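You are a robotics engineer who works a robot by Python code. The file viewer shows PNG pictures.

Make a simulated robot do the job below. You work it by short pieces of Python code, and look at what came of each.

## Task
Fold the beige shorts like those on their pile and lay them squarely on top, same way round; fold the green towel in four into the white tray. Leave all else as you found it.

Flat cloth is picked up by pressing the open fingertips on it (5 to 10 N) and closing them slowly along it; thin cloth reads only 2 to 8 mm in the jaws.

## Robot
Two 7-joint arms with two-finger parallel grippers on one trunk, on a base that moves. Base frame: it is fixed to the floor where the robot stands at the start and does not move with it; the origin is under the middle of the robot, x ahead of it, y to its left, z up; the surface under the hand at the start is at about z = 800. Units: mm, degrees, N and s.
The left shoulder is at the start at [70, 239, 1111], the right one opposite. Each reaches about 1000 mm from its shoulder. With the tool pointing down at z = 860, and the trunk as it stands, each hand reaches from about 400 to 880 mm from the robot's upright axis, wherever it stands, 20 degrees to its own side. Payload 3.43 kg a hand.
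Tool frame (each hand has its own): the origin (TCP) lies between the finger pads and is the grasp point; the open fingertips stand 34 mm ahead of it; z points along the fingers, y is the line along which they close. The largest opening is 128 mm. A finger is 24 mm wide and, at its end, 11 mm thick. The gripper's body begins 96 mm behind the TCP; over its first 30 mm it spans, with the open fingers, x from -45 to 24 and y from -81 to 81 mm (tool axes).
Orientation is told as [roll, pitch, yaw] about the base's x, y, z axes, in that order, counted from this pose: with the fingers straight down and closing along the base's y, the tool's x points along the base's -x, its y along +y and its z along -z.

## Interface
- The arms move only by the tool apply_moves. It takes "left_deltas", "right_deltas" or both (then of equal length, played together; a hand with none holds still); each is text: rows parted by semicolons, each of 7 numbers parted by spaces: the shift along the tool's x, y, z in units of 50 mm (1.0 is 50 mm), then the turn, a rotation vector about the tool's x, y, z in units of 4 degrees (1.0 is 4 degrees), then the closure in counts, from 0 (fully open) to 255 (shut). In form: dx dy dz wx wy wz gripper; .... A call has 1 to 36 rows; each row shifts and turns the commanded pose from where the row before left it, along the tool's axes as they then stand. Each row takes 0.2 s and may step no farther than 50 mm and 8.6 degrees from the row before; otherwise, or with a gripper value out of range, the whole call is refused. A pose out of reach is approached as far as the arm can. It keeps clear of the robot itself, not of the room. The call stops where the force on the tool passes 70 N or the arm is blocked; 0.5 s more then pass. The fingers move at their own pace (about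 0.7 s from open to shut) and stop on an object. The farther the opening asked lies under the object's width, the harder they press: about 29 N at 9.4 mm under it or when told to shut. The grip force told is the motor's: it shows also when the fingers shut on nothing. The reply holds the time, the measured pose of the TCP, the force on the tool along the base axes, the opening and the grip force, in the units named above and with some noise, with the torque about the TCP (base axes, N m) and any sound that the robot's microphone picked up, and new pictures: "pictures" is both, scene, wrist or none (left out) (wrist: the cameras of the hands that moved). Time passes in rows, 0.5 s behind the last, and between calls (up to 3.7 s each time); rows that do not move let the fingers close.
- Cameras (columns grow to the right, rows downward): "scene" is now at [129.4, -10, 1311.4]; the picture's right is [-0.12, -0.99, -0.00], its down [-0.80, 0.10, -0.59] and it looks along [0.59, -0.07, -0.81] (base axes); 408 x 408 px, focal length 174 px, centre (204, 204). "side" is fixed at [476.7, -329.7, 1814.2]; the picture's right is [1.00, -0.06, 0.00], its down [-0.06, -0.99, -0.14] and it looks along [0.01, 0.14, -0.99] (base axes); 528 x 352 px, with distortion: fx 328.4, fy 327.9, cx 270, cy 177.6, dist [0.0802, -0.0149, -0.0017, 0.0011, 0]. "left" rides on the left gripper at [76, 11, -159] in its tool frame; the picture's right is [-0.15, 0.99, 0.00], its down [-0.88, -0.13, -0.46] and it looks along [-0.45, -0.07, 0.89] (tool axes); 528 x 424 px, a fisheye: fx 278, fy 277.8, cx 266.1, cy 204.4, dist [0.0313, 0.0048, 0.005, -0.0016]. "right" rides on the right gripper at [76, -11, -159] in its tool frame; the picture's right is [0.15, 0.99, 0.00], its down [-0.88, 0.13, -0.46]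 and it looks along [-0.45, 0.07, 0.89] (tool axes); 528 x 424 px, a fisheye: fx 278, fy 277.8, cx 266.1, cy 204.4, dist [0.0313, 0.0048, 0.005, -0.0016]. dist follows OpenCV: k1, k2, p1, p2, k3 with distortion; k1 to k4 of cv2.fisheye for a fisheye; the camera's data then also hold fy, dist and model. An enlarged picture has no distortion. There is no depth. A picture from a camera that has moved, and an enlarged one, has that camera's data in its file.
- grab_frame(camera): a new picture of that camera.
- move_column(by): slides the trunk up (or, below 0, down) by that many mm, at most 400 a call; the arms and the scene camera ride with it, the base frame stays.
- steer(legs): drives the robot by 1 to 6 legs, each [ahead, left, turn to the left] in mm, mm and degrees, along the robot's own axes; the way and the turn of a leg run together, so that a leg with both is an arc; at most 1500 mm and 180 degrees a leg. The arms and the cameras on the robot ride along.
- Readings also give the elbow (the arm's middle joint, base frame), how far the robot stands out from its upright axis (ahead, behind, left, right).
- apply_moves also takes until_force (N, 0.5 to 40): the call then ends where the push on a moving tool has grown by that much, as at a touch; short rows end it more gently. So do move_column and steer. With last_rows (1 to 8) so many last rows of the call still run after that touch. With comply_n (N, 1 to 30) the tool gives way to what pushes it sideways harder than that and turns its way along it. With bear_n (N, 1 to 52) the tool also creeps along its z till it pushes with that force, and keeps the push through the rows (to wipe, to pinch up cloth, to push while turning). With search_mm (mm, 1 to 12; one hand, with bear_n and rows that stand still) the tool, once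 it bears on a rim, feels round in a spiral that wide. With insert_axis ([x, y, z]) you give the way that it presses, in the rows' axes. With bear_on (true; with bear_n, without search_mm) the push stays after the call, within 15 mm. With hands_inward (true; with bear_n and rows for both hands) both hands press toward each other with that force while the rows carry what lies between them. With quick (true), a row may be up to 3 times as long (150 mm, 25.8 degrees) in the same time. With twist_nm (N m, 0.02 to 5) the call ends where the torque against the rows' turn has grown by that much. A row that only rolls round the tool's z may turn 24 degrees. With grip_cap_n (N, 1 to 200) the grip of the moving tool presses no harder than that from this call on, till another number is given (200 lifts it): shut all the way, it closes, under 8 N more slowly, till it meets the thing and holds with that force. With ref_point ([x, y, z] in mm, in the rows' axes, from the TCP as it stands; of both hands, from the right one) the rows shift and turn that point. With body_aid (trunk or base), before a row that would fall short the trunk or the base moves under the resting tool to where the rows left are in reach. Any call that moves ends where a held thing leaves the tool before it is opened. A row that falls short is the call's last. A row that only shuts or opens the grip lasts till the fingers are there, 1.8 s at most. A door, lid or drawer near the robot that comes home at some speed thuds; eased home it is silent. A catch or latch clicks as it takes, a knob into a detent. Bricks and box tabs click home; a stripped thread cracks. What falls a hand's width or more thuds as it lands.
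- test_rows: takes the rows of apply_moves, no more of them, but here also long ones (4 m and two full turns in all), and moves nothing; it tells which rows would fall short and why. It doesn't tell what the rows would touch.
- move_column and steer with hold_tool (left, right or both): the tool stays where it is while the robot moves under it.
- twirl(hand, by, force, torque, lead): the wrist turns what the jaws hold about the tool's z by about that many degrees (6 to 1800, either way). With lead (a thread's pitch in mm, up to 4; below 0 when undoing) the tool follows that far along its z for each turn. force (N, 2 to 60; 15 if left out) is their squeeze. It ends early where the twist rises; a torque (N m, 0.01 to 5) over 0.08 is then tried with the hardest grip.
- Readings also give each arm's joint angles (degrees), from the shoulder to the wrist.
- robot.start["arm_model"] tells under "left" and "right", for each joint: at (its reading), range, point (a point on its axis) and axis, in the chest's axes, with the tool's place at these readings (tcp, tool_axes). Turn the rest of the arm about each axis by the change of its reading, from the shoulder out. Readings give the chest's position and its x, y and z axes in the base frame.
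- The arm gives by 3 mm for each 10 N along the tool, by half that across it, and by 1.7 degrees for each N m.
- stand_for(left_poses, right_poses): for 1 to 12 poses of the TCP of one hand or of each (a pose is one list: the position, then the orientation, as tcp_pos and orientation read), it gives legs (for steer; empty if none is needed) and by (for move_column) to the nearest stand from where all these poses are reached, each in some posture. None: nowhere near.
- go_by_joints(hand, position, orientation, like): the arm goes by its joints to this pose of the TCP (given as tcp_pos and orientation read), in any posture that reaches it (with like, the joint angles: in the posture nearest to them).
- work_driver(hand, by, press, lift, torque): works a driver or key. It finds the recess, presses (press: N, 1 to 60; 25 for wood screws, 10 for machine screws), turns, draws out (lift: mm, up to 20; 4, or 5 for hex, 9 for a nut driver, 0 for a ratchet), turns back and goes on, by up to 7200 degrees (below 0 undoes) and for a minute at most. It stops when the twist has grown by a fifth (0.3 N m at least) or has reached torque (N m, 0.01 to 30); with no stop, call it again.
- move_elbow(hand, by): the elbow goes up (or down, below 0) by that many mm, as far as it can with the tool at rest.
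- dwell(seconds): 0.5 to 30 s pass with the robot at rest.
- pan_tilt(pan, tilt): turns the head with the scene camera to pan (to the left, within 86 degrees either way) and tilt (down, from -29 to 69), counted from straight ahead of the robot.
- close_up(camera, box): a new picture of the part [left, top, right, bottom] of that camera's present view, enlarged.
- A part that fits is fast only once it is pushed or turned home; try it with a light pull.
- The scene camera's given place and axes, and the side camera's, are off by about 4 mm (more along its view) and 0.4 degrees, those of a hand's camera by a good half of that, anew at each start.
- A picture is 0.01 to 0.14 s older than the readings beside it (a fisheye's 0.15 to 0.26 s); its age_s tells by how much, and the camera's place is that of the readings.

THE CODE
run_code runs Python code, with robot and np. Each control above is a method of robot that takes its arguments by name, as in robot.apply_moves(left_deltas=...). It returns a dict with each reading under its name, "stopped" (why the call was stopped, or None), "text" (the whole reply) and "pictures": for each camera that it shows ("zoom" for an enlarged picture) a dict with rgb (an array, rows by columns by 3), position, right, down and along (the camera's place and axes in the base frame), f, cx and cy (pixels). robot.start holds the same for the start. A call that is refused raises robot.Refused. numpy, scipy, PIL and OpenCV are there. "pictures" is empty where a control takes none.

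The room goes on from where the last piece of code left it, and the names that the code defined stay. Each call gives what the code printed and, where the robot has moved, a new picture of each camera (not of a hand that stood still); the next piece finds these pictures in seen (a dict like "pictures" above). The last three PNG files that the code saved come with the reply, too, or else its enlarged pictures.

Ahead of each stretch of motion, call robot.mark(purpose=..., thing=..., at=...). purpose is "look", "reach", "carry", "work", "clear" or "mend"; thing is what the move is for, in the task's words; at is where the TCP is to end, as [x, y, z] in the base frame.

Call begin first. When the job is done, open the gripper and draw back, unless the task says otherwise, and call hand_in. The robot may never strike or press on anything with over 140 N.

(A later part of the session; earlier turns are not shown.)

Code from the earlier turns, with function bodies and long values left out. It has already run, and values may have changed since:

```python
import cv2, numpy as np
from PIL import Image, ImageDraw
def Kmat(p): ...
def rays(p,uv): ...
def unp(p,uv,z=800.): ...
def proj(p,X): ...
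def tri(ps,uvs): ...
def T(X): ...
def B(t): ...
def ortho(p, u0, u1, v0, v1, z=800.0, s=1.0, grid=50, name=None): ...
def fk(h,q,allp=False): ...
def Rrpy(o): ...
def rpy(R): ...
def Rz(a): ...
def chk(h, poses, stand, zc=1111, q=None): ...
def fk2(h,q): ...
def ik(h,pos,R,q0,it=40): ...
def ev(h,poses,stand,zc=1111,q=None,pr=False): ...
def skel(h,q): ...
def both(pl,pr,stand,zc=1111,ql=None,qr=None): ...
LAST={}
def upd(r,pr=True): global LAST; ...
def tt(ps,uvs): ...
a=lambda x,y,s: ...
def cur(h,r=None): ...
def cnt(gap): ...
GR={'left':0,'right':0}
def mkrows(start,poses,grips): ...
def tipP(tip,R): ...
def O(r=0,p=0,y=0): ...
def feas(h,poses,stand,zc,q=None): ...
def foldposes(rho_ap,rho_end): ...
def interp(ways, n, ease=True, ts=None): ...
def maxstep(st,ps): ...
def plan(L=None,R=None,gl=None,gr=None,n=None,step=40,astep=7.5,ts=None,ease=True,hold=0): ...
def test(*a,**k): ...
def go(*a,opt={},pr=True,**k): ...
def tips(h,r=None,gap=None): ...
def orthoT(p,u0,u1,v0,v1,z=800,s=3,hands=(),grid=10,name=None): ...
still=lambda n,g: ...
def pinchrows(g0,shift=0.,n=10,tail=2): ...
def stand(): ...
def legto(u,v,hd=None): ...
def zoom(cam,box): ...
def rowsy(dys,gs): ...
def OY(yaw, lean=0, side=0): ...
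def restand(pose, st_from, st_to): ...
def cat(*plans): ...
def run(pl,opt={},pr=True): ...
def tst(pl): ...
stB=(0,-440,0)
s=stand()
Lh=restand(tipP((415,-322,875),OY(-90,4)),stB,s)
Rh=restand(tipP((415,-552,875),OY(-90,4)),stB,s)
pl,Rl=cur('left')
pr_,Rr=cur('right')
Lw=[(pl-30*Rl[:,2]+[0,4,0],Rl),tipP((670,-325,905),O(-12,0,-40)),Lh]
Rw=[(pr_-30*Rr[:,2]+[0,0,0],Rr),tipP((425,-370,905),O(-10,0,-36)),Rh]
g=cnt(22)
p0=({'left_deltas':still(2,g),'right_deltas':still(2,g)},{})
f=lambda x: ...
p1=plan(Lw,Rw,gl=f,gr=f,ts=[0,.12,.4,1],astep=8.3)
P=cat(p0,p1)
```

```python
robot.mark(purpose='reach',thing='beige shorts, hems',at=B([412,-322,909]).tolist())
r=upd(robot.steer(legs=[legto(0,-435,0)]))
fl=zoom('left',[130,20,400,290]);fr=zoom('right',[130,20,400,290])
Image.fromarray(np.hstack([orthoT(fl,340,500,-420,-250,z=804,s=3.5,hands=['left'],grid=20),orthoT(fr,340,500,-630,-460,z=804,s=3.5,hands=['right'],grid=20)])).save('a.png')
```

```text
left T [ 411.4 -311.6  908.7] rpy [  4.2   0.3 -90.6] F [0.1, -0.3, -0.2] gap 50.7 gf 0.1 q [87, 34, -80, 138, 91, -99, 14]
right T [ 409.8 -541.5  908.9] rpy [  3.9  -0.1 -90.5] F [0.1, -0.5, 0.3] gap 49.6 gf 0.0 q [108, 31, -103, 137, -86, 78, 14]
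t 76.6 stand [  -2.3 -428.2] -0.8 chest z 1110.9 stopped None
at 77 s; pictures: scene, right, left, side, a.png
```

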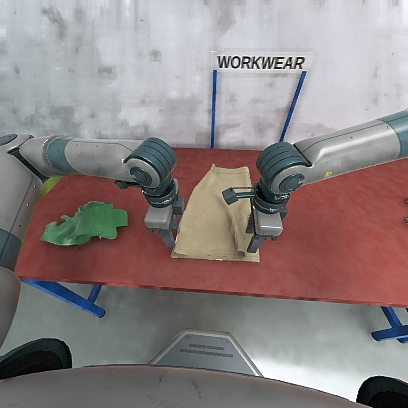

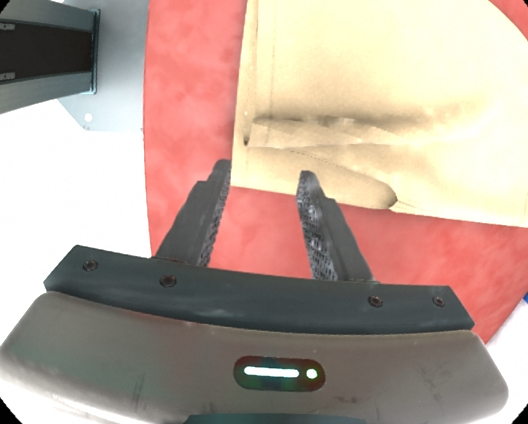

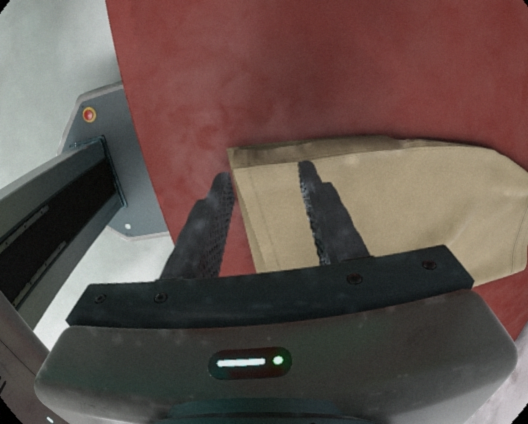

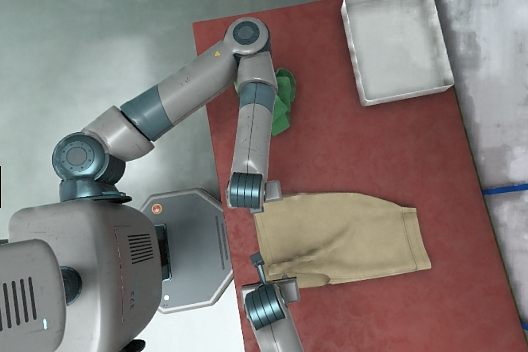

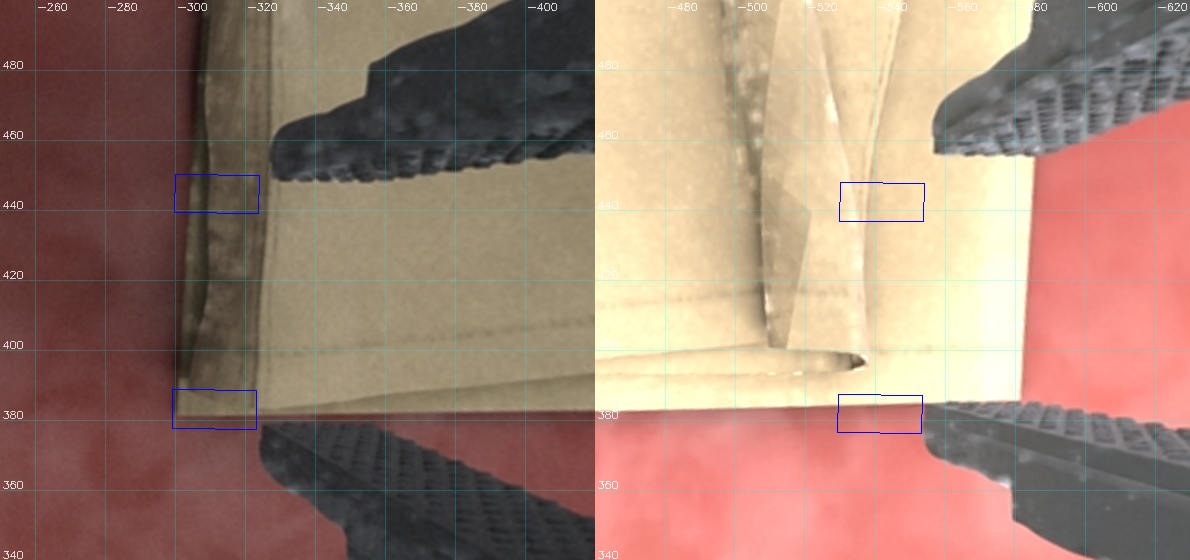

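```python
g=cnt(50)
Lp=tipP((403,-333,807),OY(-90,5));Rp=tipP((405.5,-522,807),OY(-90,5))
P=plan([tipP((404,-329,840),OY(-90,5)),Lp],[tipP((406,-526,840),OY(-90,5)),Rp],step=18)
if tst(P):
    r=run(P,pr=False)
    r=upd(robot.apply_moves(left_deltas=still(4,g),right_deltas=still(4,g),bear_n=9))
    fl=zoom('left',[170,80,370,280]);fr=zoom('right',[170,80,370,280])
    Image.fromarray(np.hstack([fl['rgb'],fr['rgb']])).save('a.png')
```

```text
5 rows: every row is in reach
left T [ 400.9 -333.4  836.9] rpy [  4.9  -0.1 -90. ] F [0.6, 0.8, 9.8] gap 50.3 gf 0.0 q [80, 31, -86, 139, 78, -97, 18]
right T [ 402.7 -522.9  836.8] rpy [  5.   -0.1 -90.1] F [-0.6, -1.1, 9.3] gap 49.6 gf 0.0 q [100, 26, -109, 138, -100, 76, 21]
t 79.6 stand [  -2.4 -428.3] -0.8 chest z 1110.9 stopped None
left joints allow a turn about the tool's z of: [190.0, -160.0]
right joints allow a turn about the tool's z of: [150.0, -190.0]
at 80 s; pictures: scene, right, left, side, a.png
```

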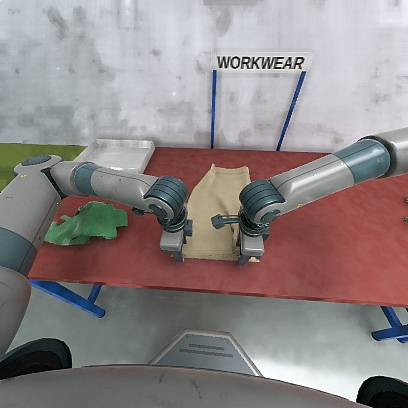

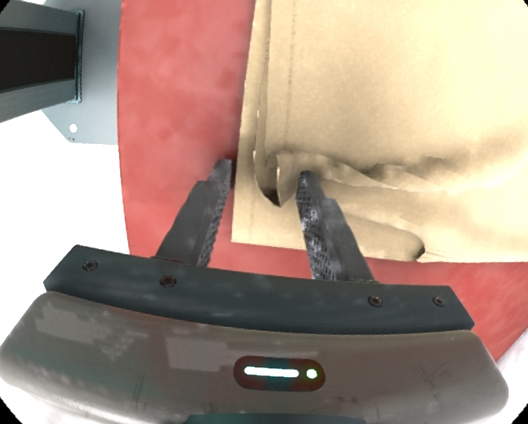

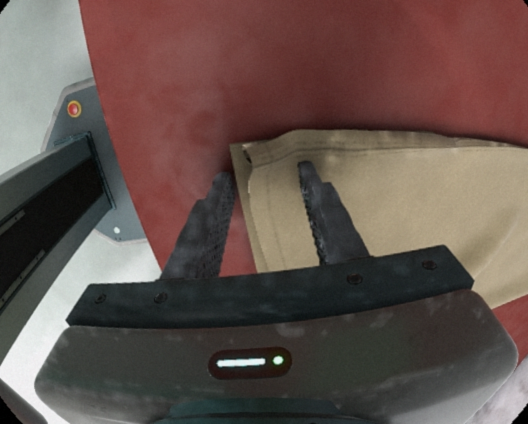

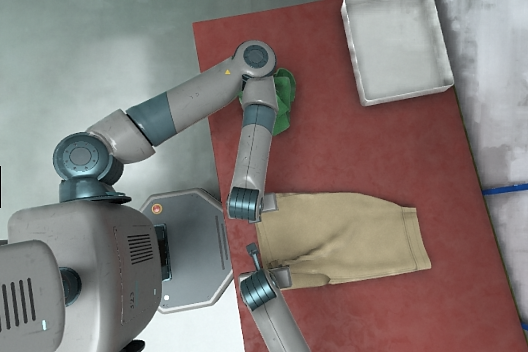

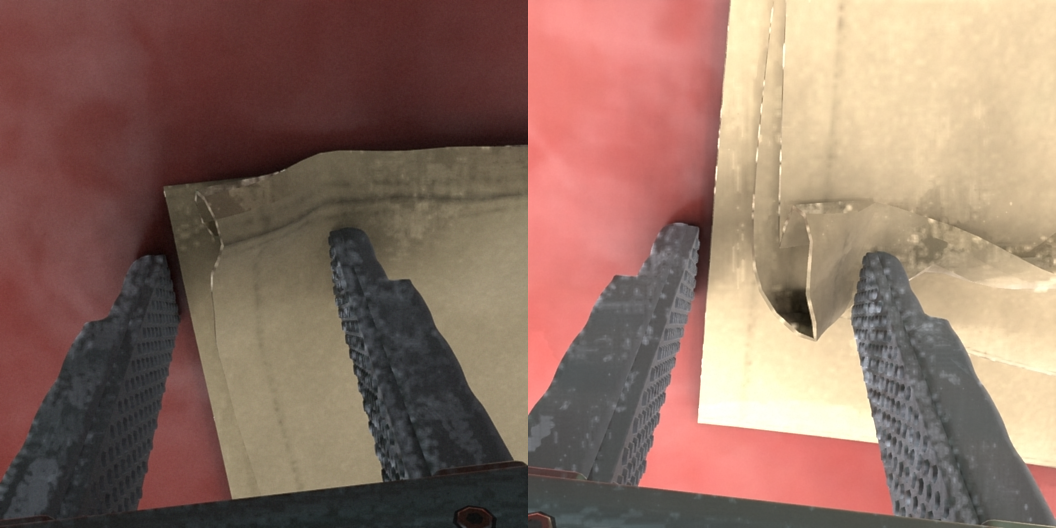

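```python
def pinchrows2(g0,shift,dz,n=10,tail=3):
    c0=cnt(g0); rows=[]
    for i in range(n): rows.append('0 %.4f %.4f 0 0 0 %d'%(shift/n/50,dz/n/50,round(c0+(255-c0)*(i+1)/n)))
    return '; '.join(rows+['0 0 0 0 0 0 255']*tail)
robot.mark(purpose='work',thing='beige shorts, pinch the hems',at=B([421,-333,837]).tolist())
r=upd(robot.apply_moves(left_deltas=pinchrows2(50,20,1.5),right_deltas=pinchrows2(50,20,1.5),bear_n=9)); GR.update(left=255,right=255)
fl=zoom('left',[170,80,370,280]);fr=zoom('right',[170,80,370,280])
Image.fromarray(np.hstack([fl['rgb'],fr['rgb']])).save('a.png')
z2=zoom('scene',[160,200,280,290]);Image.fromarray(z2['rgb']).resize((816,612),Image.LANCZOS).save('b.png')
```

```text
left T [ 419.4 -333.9  839.4] rpy [  5.   -0.3 -90.3] F [-2.7, 0.2, 9.0] gap 6.8 gf 7.1 q [80, 31, -86, 136, 78, -96, 14]
right T [ 422.1 -522.   840. ] rpy [  5.3   0.2 -90.1] F [-1.3, 0.4, 7.9] gap 7.1 gf 5.7 q [100, 27, -108, 135, -98, 76, 17]
t 82.4 stand [  -2.4 -428.3] -0.8 chest z 1110.5 stopped None
left joints allow a turn about the tool's z of: [190.0, -160.0]
right joints allow a turn about the tool's z of: [160.0, -190.0]
at 82 s; pictures: scene, right, left, side, a.png, b.png
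```

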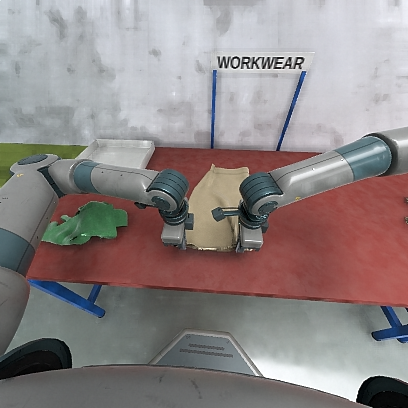

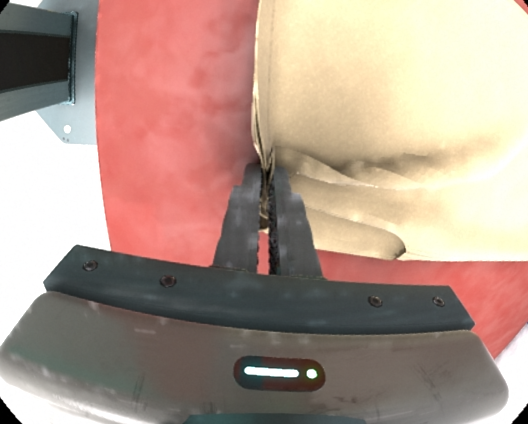

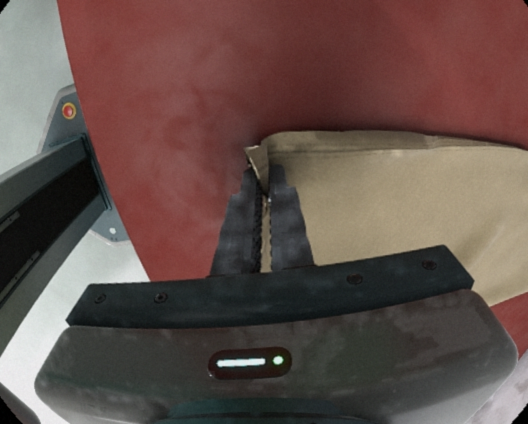

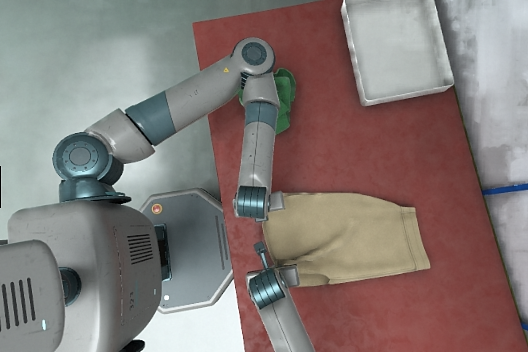

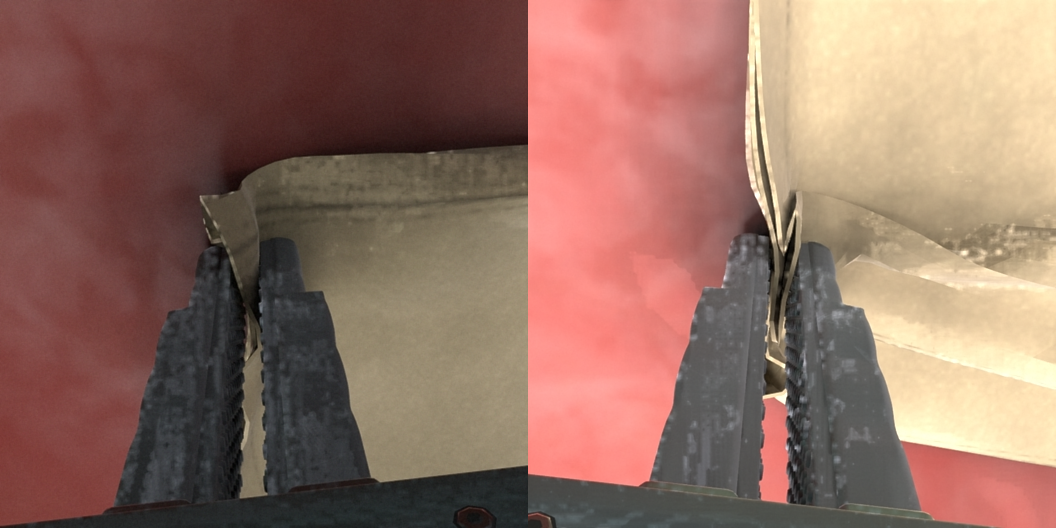

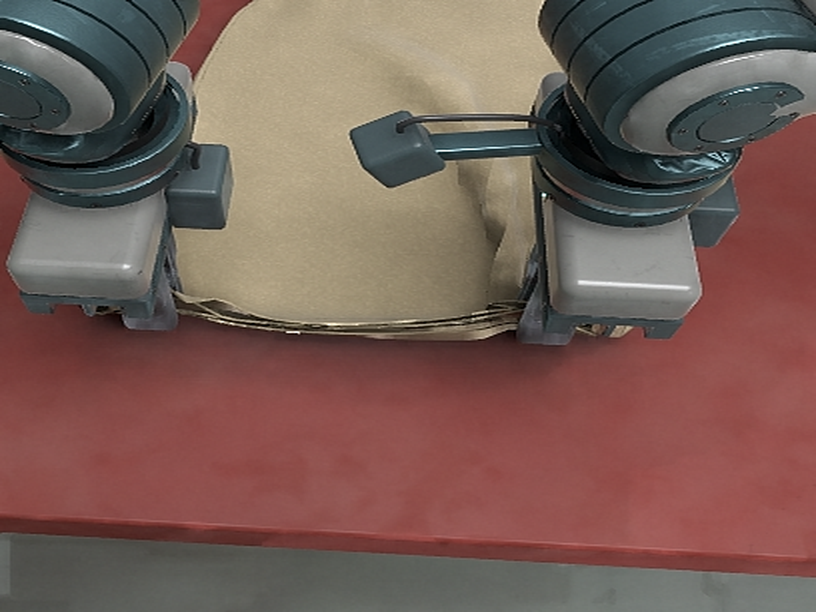

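```python
def fw(v,dv=0): return [tipP((492,v,893),OY(-90,4)),tipP((565,v,952),OY(-90,0)),tipP((615,v,952),OY(-90,-4)),tipP((690,v,890),OY(-90,-10)),tipP((758,v,817),OY(-90,-14))]
Lw=fw(-334);Rw=fw(-522)
P=plan(Lw,Rw,step=26)
if tst(P):
    robot.mark(purpose='work',thing='beige shorts, fold across',at=B(Lw[-1][0]).tolist())
    r=run(P)
    fl=zoom('left',[120,40,420,340]);fr=zoom('right',[120,20,420,320])
    Image.fromarray(np.hstack([fl['rgb'],fr['rgb']])).save('a.png')
    z2=zoom('scene',[165,135,275,245]);Image.fromarray(z2['rgb']).resize((816,816),Image.LANCZOS).save('b.png')
```

```text
24 rows: right hand would fall short: row 24 (row 24: the arm is stretched; short by 7.0 mm and 0.0 degrees; no clear posture reaches the last pose from here; it does with the base 100.0 mm ahead and 0.0 to the left; it does with the tool turned by [23.0, -19.0, -5.0] degrees about the base axes; with body_aid the robot looks for a place from which the rows are in reach)
at 82 s; pictures: scene, side
```

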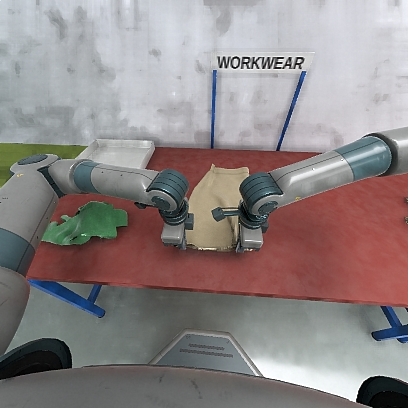

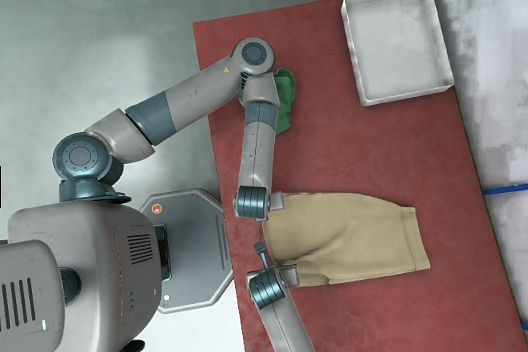

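```python
def fw(v,dv=0): return [tipP((492,v,893),OY(-90,4)),tipP((565,v,952),OY(-90,0)),tipP((615,v,952),OY(-90,-3)),tipP((690,v,890),OY(-90,-6)),tipP((758,v,817),OY(-90,-8))]
Lw=fw(-334);Rw=fw(-522)
P=plan(Lw,Rw,step=26)
if tst(P):
    robot.mark(purpose='work',thing='beige shorts, fold across',at=B(Lw[-1][0]).tolist())
    r=run(P)
    fl=zoom('left',[120,40,420,340]);fr=zoom('right',[120,20,420,320])
    Image.fromarray(np.hstack([fl['rgb'],fr['rgb']])).save('a.png')
    z2=zoom('scene',[165,135,275,245]);Image.fromarray(z2['rgb']).resize((816,816),Image.LANCZOS).save('b.png')
```

```text
24 rows: every row is in reach
left T [ 763.9 -331.7  848.4] rpy [ -8.    0.  -89.9] F [-0.8, -0.8, 2.1] gap 6.5 gf 5.8 q [87, 9, -86, 44, 90, -96, -54]
right T [ 763.2 -522.6  848. ] rpy [ -8.2  -0.1 -89.9] F [-1.5, 0.0, 4.9] gap 7.5 gf 6.9 q [92, 5, -102, 40, -76, 90, -57]
t 87.8 stand [  -2.5 -428.3] -0.8 chest z 1110.3 stopped None
left joints allow a turn about the tool's z of: [110.0, -220.0]
right joints allow a turn about the tool's z of: [230.0, -110.0]
at 88 s; pictures: scene, right, left, side, a.png, b.png
```

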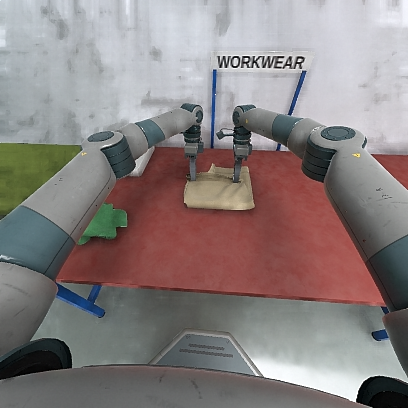

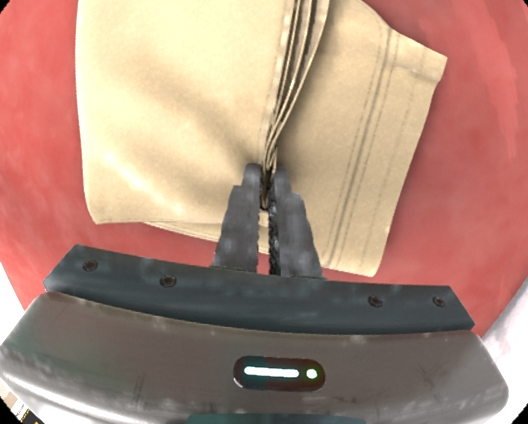

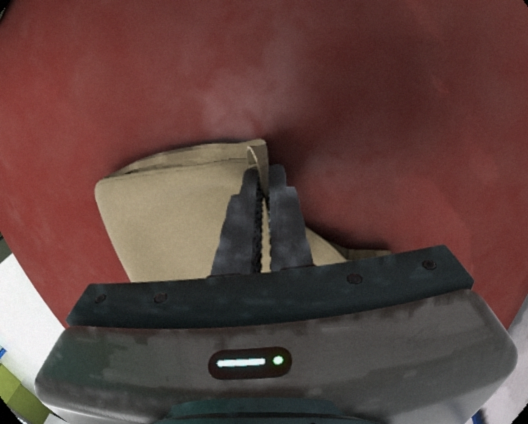

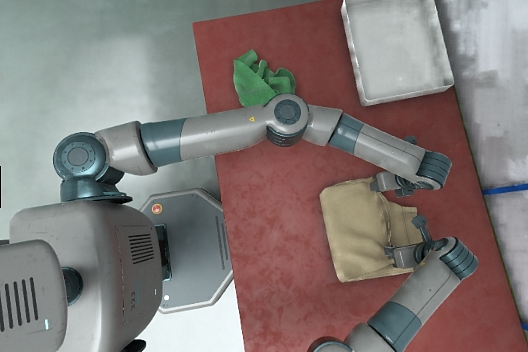

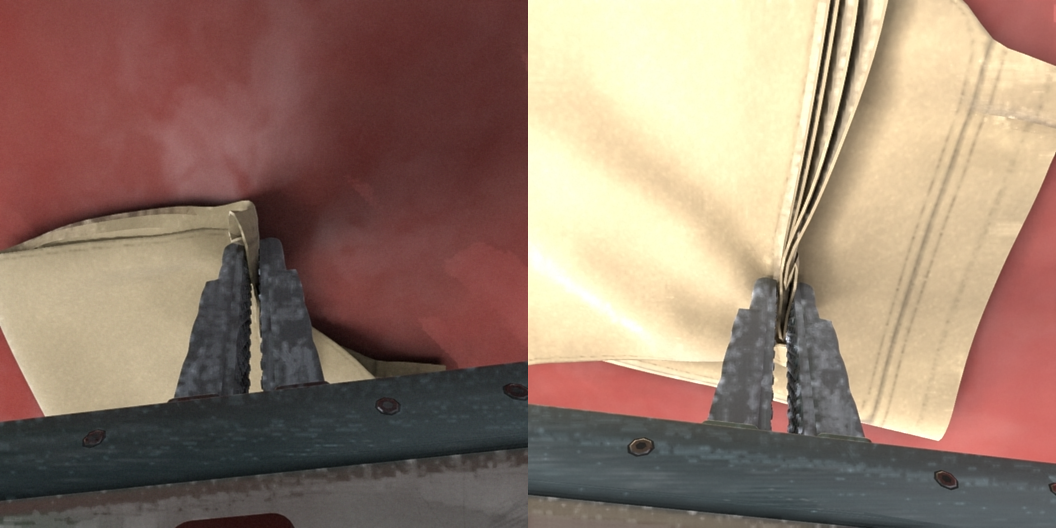

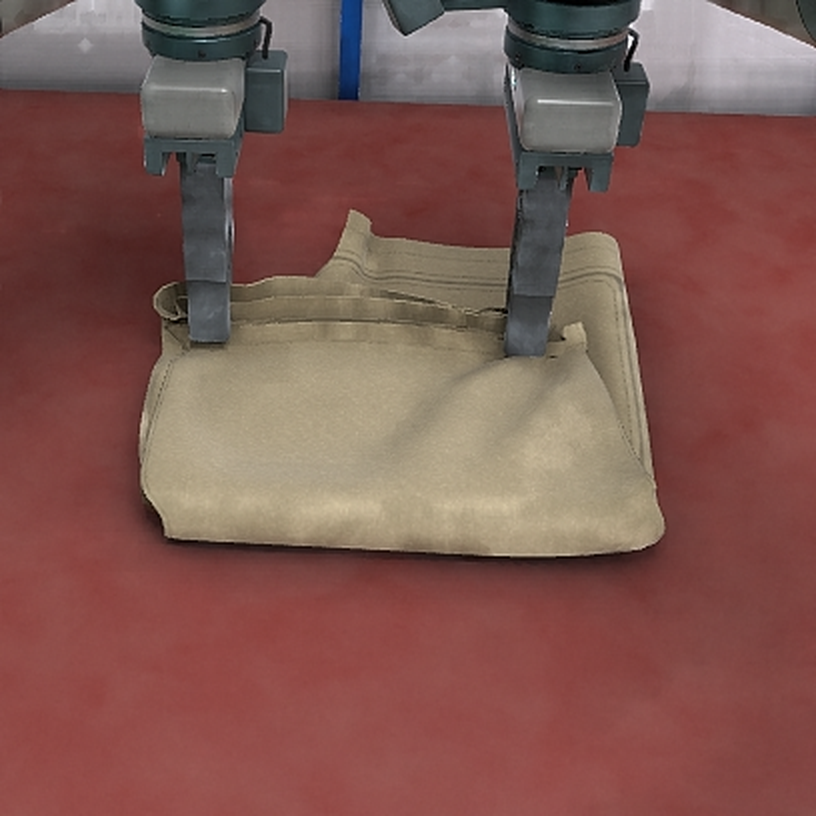

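```python
def rel(v,v2): return [tipP((768,v,824),OY(-90,-6)),tipP((795,v,850),OY(-90,2)),tipP((780,v,885),OY(-90,6)),tipP((690,(v+v2)/2,900),OY(-90,10)),tipP((590,v2,885),OY(-90,14))]
Lw=rel(-332,-340);Rw=rel(-522,-560)
g=cnt(28)
p0=({'left_deltas':still(2,g),'right_deltas':still(2,g)},{})
f=lambda x: g if x<0.45 else cnt(70)
P=cat(p0,plan(Lw,Rw,gl=f,gr=f,step=36,ts=[0,.1,.3,.47,.72,1]))
if tst(P):
    robot.mark(purpose='clear',thing='beige shorts',at=B(Lw[-1][0]).tolist())
    r=run(P)
    z1=zoom('side',[280,150,480,300]);ortho(z1,520,930,-680,-240,z=812,s=2,name='a.png');
    z2=zoom('scene',[165,135,275,245]);Image.fromarray(z2['rgb']).resize((816,816),Image.LANCZOS).save('b.png')
```

```text
17 rows: every row is in reach
left T [ 582.4 -340.5  917.2] rpy [ 13.9   0.4 -89.6] F [0.5, 0.3, -0.2] gap 69.7 gf 0.0 q [92, 30, -86, 114, 80, -93, -5]
right T [ 582.3 -560.5  916.6] rpy [ 13.9  -0.3 -90. ] F [0.3, -0.5, 0.2] gap 69.4 gf 0.0 q [107, 32, -106, 115, -94, 76, -8]
t 97.0 stand [  -2.4 -428.3] -0.8 chest z 1107.9 stopped None
left joints allow a turn about the tool's z of: [160.0, -180.0]
right joints allow a turn about the tool's z of: [180.0, -160.0]
at 97 s; pictures: scene, right, left, side, a.png, b.png
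```

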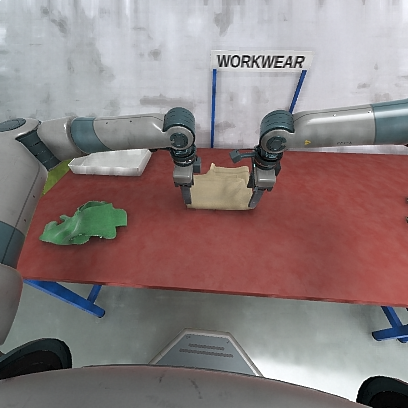

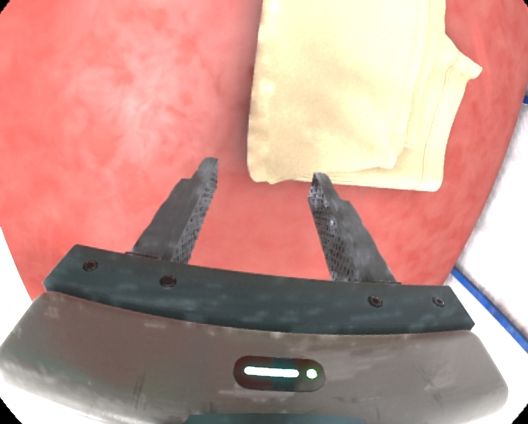

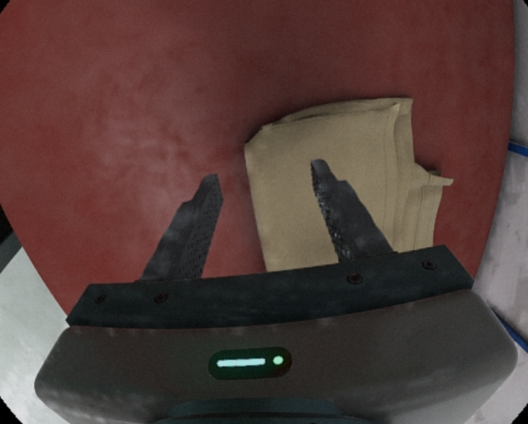

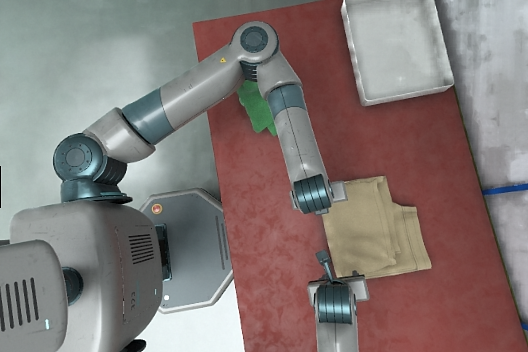

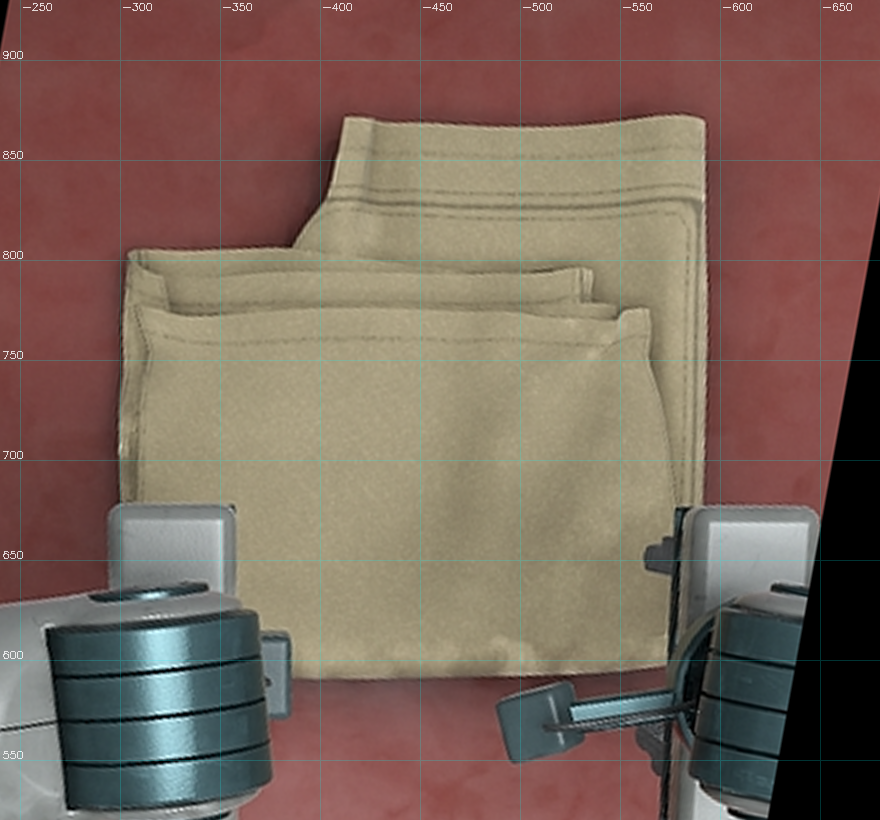

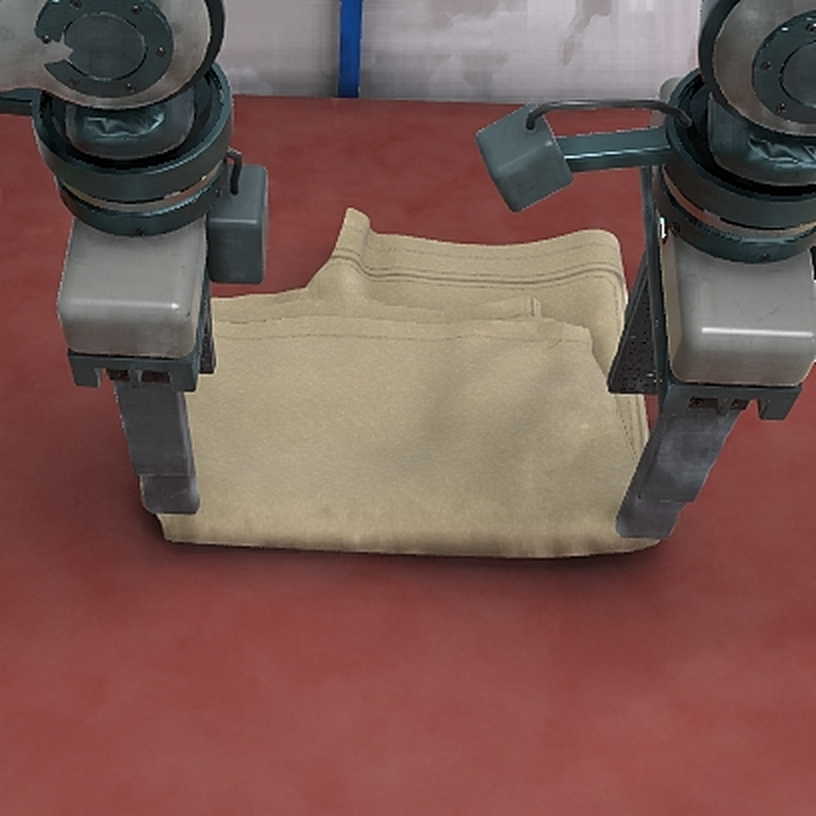

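```python
fl=zoom('left',[170,60,370,260]);fr=zoom('right',[170,50,370,250])
Image.fromarray(np.hstack([orthoT(fl,540,700,-420,-260,z=815,s=3.5,hands=['left'],grid=20),orthoT(fr,540,700,-640,-480,z=815,s=3.5,hands=['right'],grid=20)])).save('a.png')
FL=seen['left'];FR=seen['right']
Image.fromarray(np.hstack([ortho(FL,540,920,-640,-260,z=812,s=1.5),ortho(FR,540,920,-640,-260,z=812,s=1.5)])).save('b.png')
```

```text
at 97 s; pictures: a.png, b.png
```

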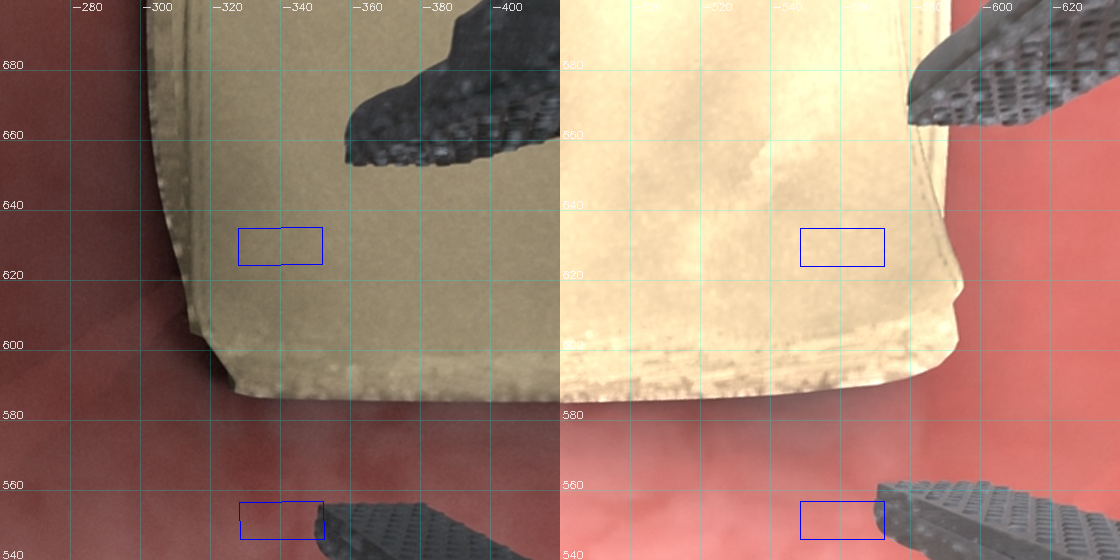

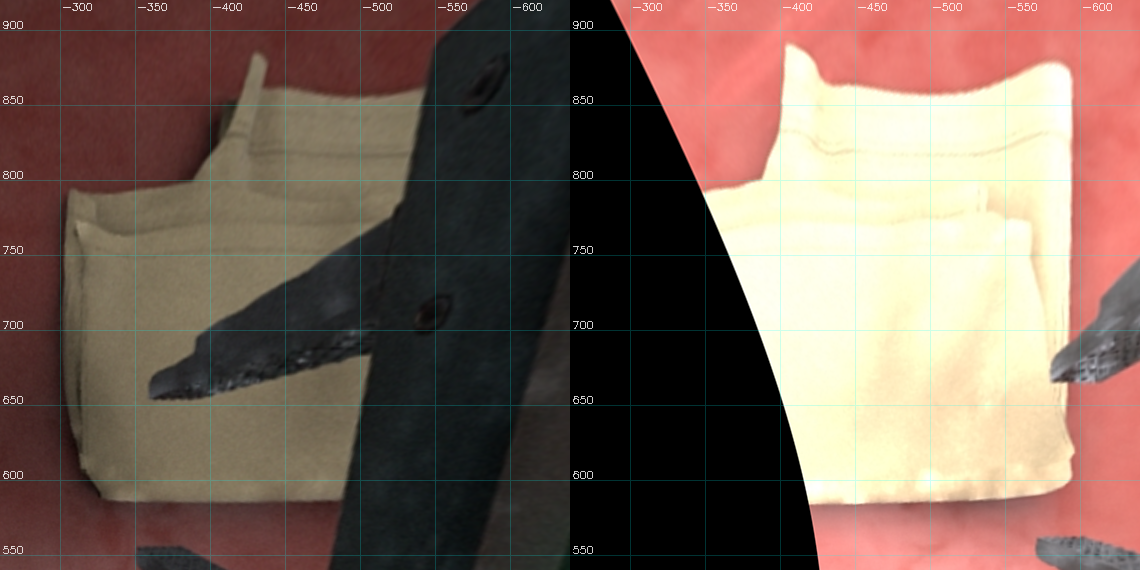

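```python
g=cnt(58)
robot.mark(purpose='reach',thing='folded beige shorts, fold edge',at=B([603,-347,839]).tolist())
P=plan([tipP((602,-345,850),OY(-90,11)),tipP((608,-347,811),OY(-90,9))],[tipP((604,-556,850),OY(-90,11)),tipP((611,-555,811),OY(-90,9))],gl=g,gr=g,step=18)
if tst(P):
    r=run(P,pr=False)
    r=upd(robot.apply_moves(left_deltas=still(4,g),right_deltas=still(4,g),bear_n=9))
    fl=zoom('left',[170,80,370,280]);fr=zoom('right',[170,80,370,280])
    Image.fromarray(np.hstack([fl['rgb'],fr['rgb']])).save('a.png')
```

```text
6 rows: every row is in reach
left T [ 602.7 -347.3  840.1] rpy [  9.4   0.  -90. ] F [-0.6, 0.3, 6.6] gap 58.5 gf 0.0 q [85, 28, -89, 106, 76, -88, -11]
right T [ 606.6 -554.1  839.5] rpy [  9.    0.2 -90. ] F [-0.1, -0.6, 8.1] gap 58.1 gf 0.1 q [99, 30, -108, 106, -95, 72, -13]
t 99.6 stand [  -2.4 -428.3] -0.8 chest z 1111.4 stopped None
left joints allow a turn about the tool's z of: [160.0, -190.0]
right joints allow a turn about the tool's z of: [190.0, -160.0]
at 100 s; pictures: scene, right, left, side, a.png
```

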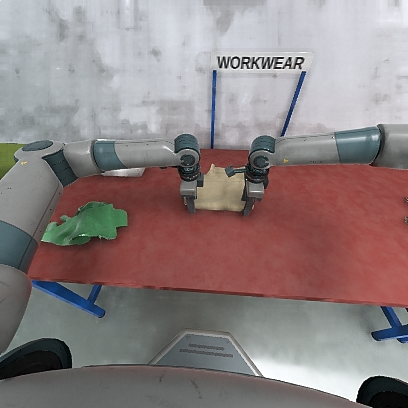

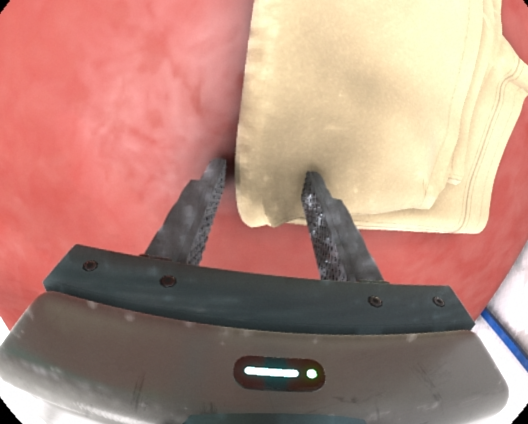

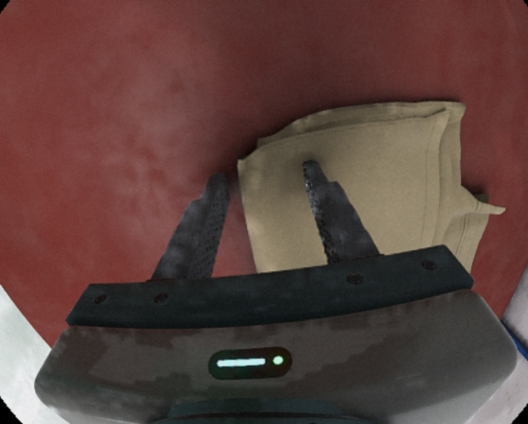

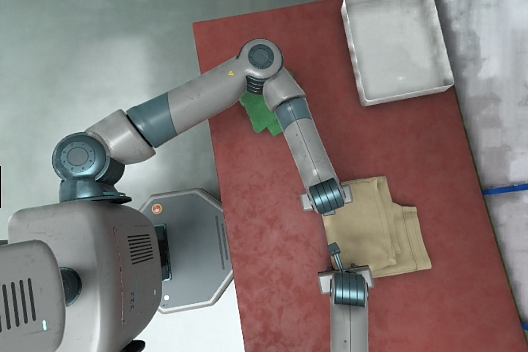

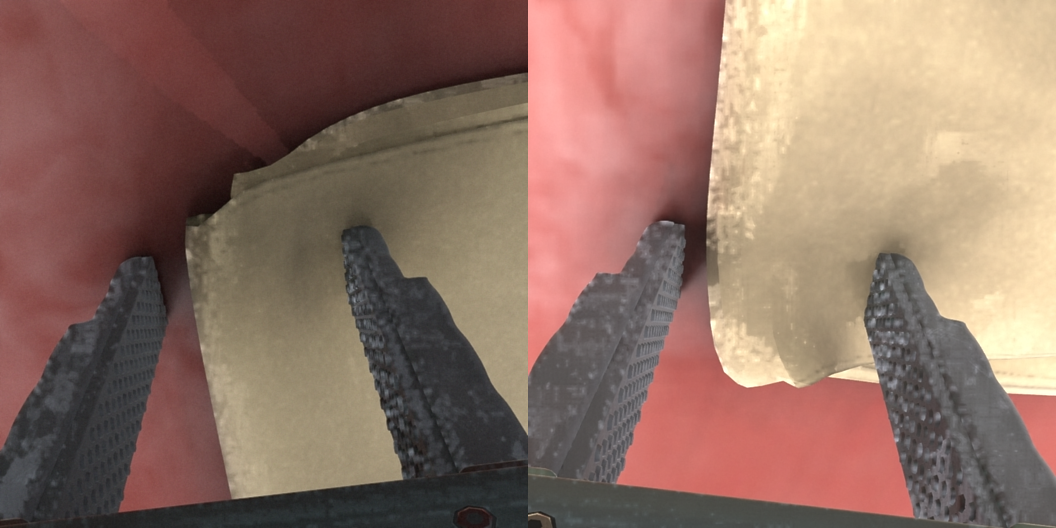

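```python
robot.mark(purpose='work',thing='folded beige shorts, pinch the fold edge',at=B([620,-347,840]).tolist())
r=upd(robot.apply_moves(left_deltas=pinchrows2(58,17,1.5),right_deltas=pinchrows2(58,17,1.5),bear_n=8)); GR.update(left=255,right=255)
fl=zoom('left',[170,80,370,280]);fr=zoom('right',[170,80,370,280])
Image.fromarray(np.hstack([fl['rgb'],fr['rgb']])).save('a.png')
z2=zoom('scene',[170,140,280,230]);Image.fromarray(z2['rgb']).resize((816,668),Image.LANCZOS).save('b.png')
```

```text
left T [ 619.4 -348.1  841.1] rpy [  9.3  -0.3 -90.3] F [-3.0, -1.1, 7.7] gap 8.5 gf 25.0 q [85, 27, -89, 103, 76, -88, -14]
right T [ 623.2 -553.1  842.4] rpy [  8.9   0.6 -89.8] F [-2.2, 1.3, 7.6] gap 11.6 gf 26.8 q [99, 29, -108, 103, -94, 72, -16]
t 102.7 stand [  -2.4 -428.3] -0.8 chest z 1111.2 stopped None
left joints allow a turn about the tool's z of: [160.0, -200.0]
right joints allow a turn about the tool's z of: [190.0, -150.0]
at 103 s; pictures: scene, right, left, side, a.png, b.png
```

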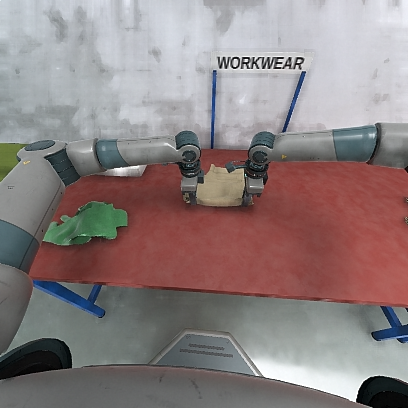

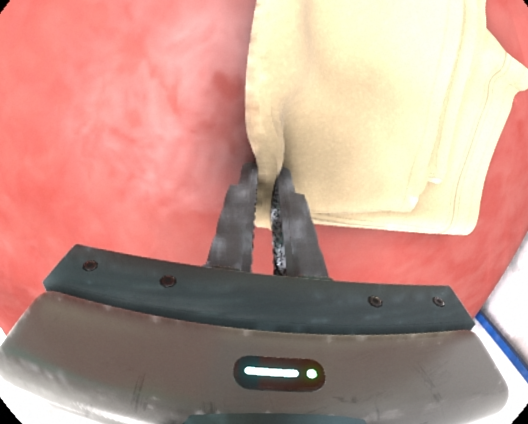

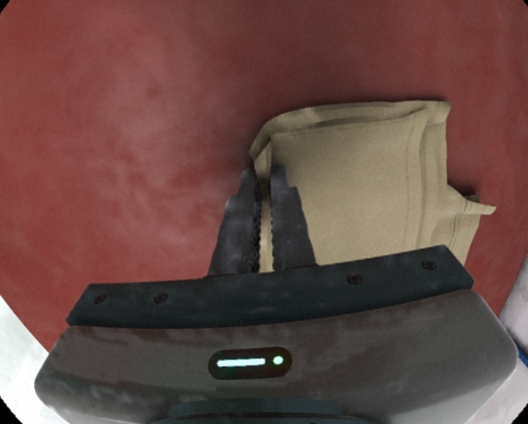

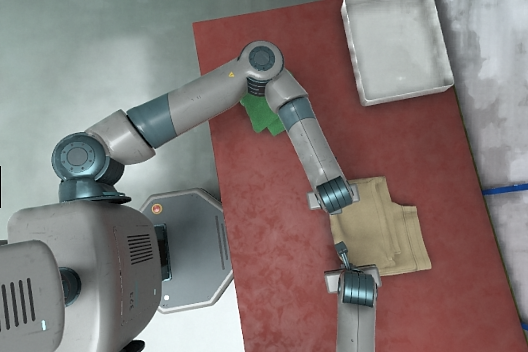

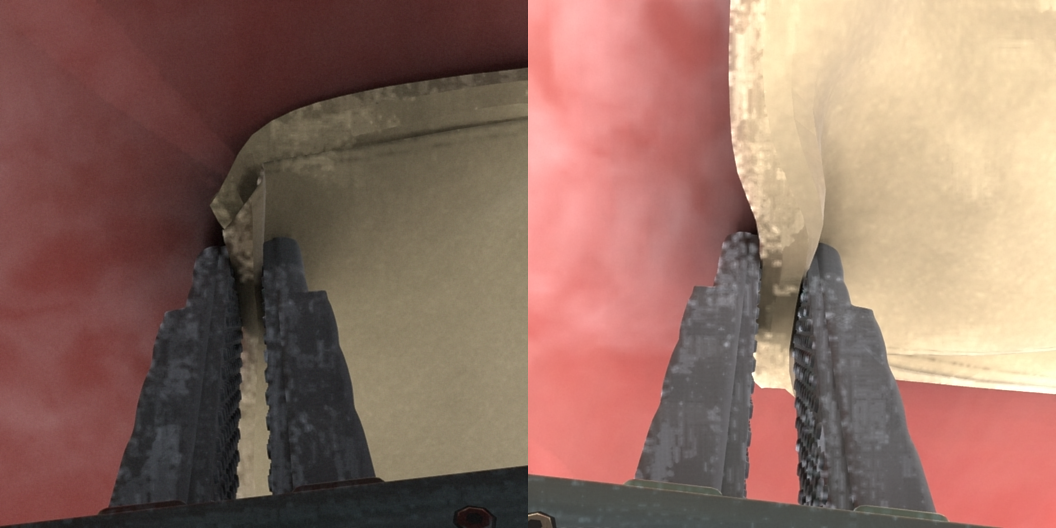

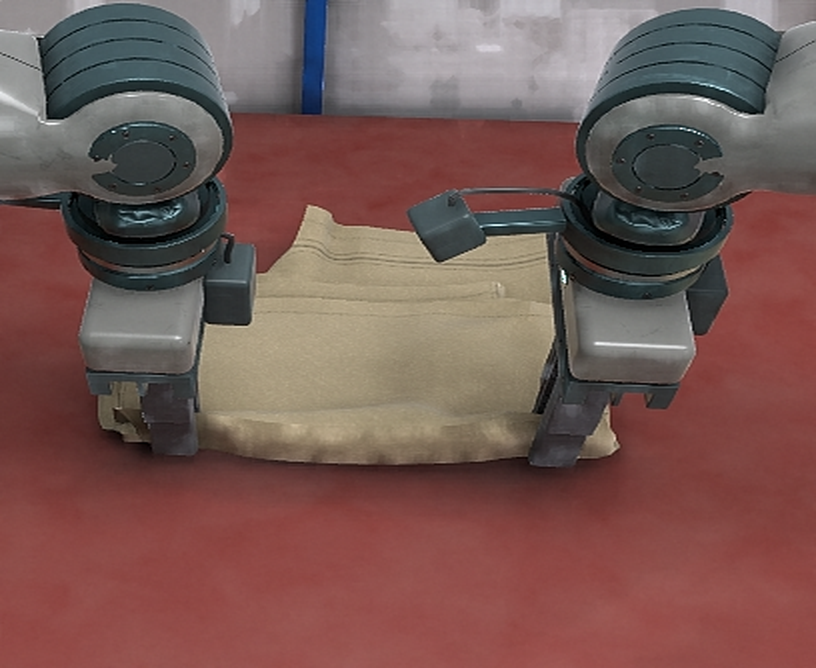

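```python
ql=LAST['left_joint angles'];qr=LAST['right_joint angles']
def pp(u): return [tipP((u,-1130,1100),OY(-180,0,0)),tipP((u,-1260,960),OY(-180,0,18)),tipP((u,-1392,840),OY(-180,0,35)),tipP((u,-1450,900),OY(-180,0,35))]
for hd in (-60,-45,-30):
    for u0 in (-40,40):
        o=[]
        for v0 in (-1200,-1100,-1000,-900):
            b=np.array([both(a,b,(u0,v0,hd),ql=[88,30,-85,90,87,-90,-80],qr=[95,30,-95,110,-88,88,50]) for a,b in zip(pp(658),pp(453))])
            o.append((v0,[int(x) for x in (b[:,0].max(),b[:,1].min(),b[:,2].max(),b[:,3].min(),b[:,4].min())]))
        print(hd,u0,o)
```

```text
-60 -40 [(-1200, [151, 1, 274, 1, 201]), (-1100, [83, 1, 198, 1, 190]), (-1000, [41, 1, 125, 1, 170]), (-900, [108, 1, 73, 1, 180])]
-60 40 [(-1200, [13, 1, 174, 1, 199]), (-1100, [83, 1, 92, 1, 194]), (-1000, [37, 1, 6, 1, 171]), (-900, [77, 1, 20, 8, 170])]
-45 -40 [(-1200, [11, 1, 177, 1, 190]), (-1100, [28, 1, 65, 1, 141]), (-1000, [91, 1, 0, 5, 155]), (-900, [166, 1, 17, 10, 171])]
-45 40 [(-1200, [23, 1, 89, 1, 193]), (-1100, [0, 1, 0, 3, 191]), (-1000, [59, 1, 0, 14, 162]), (-900, [131, 1, 0, 17, 179])]
-30 -40 [(-1200, [16, 1, 33, 1, 128]), (-1100, [77, 1, 0, 11, 143]), (-1000, [158, 1, 0, 22, 176]), (-900, [241, 1, 0, 18, 144])]
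-30 40 [(-1200, [0, 4, 0, 4, 192]), (-1100, [55, 1, 0, 16, 173]), (-1000, [146, 1, 0, 27, 199]), (-900, [240, 1, 0, 23, 165])]
at 103 s; pictures: none, as the robot has not moved
```

```python
def pp(u): return [tipP((u,-1135,1090),OY(-180,0,8)),tipP((u,-1260,960),OY(-180,0,18)),tipP((u,-1392,840),OY(-180,0,28)),tipP((u,-1430,890),OY(-180,0,24))]
for hd in (-55,-45,-35,-25):
    for u0 in (40,80,120):
        o=[]
        for v0 in (-1250,-1200,-1150,-1100,-1050):
            b=np.array([both(a,b,(u0,v0,hd),ql=[88,30,-85,90,87,-90,-80],qr=[95,30,-95,110,-88,88,50]) for a,b in zip(pp(658),pp(453))])
            if b[:,0].max()<2 and b[:,2].max()<2: o.append((v0,[int(x) for x in (b[:,1].min(),b[:,3].min(),b[:,4].min())]))
        print(hd,u0,o)
```

```text
-55 40 [(-1050, [1, 4, 205])]
-55 80 [(-1050, [2, 8, 205])]
-55 120 [(-1050, [3, 11, 193])]
-45 40 [(-1150, [2, 2, 190]), (-1100, [6, 8, 203]), (-1050, [9, 13, 197])]
-45 80 [(-1150, [2, 5, 174]), (-1100, [6, 11, 205]), (-1050, [9, 16, 204])]
-45 120 [(-1150, [3, 8, 153]), (-1100, [7, 13, 193]), (-1050, [10, 19, 205])]
-35 40 [(-1200, [6, 5, 199]), (-1150, [9, 11, 201]), (-1100, [9, 17, 195])]
-35 80 [(-1250, [2, 1, 149]), (-1200, [6, 7, 179]), (-1150, [10, 13, 205]), (-1100, [11, 19, 202]), (-1050, [6, 25, 191])]
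-35 120 [(-1250, [2, 3, 127]), (-1200, [7, 9, 158]), (-1150, [10, 15, 194]), (-1100, [13, 21, 205]), (-1050, [8, 22, 201])]
-25 40 [(-1250, [10, 7, 190]), (-1200, [12, 13, 195]), (-1150, [9, 20, 189])]
-25 80 [(-1250, [10, 9, 187]), (-1200, [12, 15, 200]), (-1150, [11, 21, 199]), (-1100, [4, 21, 187])]
-25 120 [(-1250, [10, 10, 167]), (-1200, [13, 13, 198]), (-1150, [13, 14, 205]), (-1100, [7, 14, 199])]
at 103 s; pictures: none, as the robot has not moved
```

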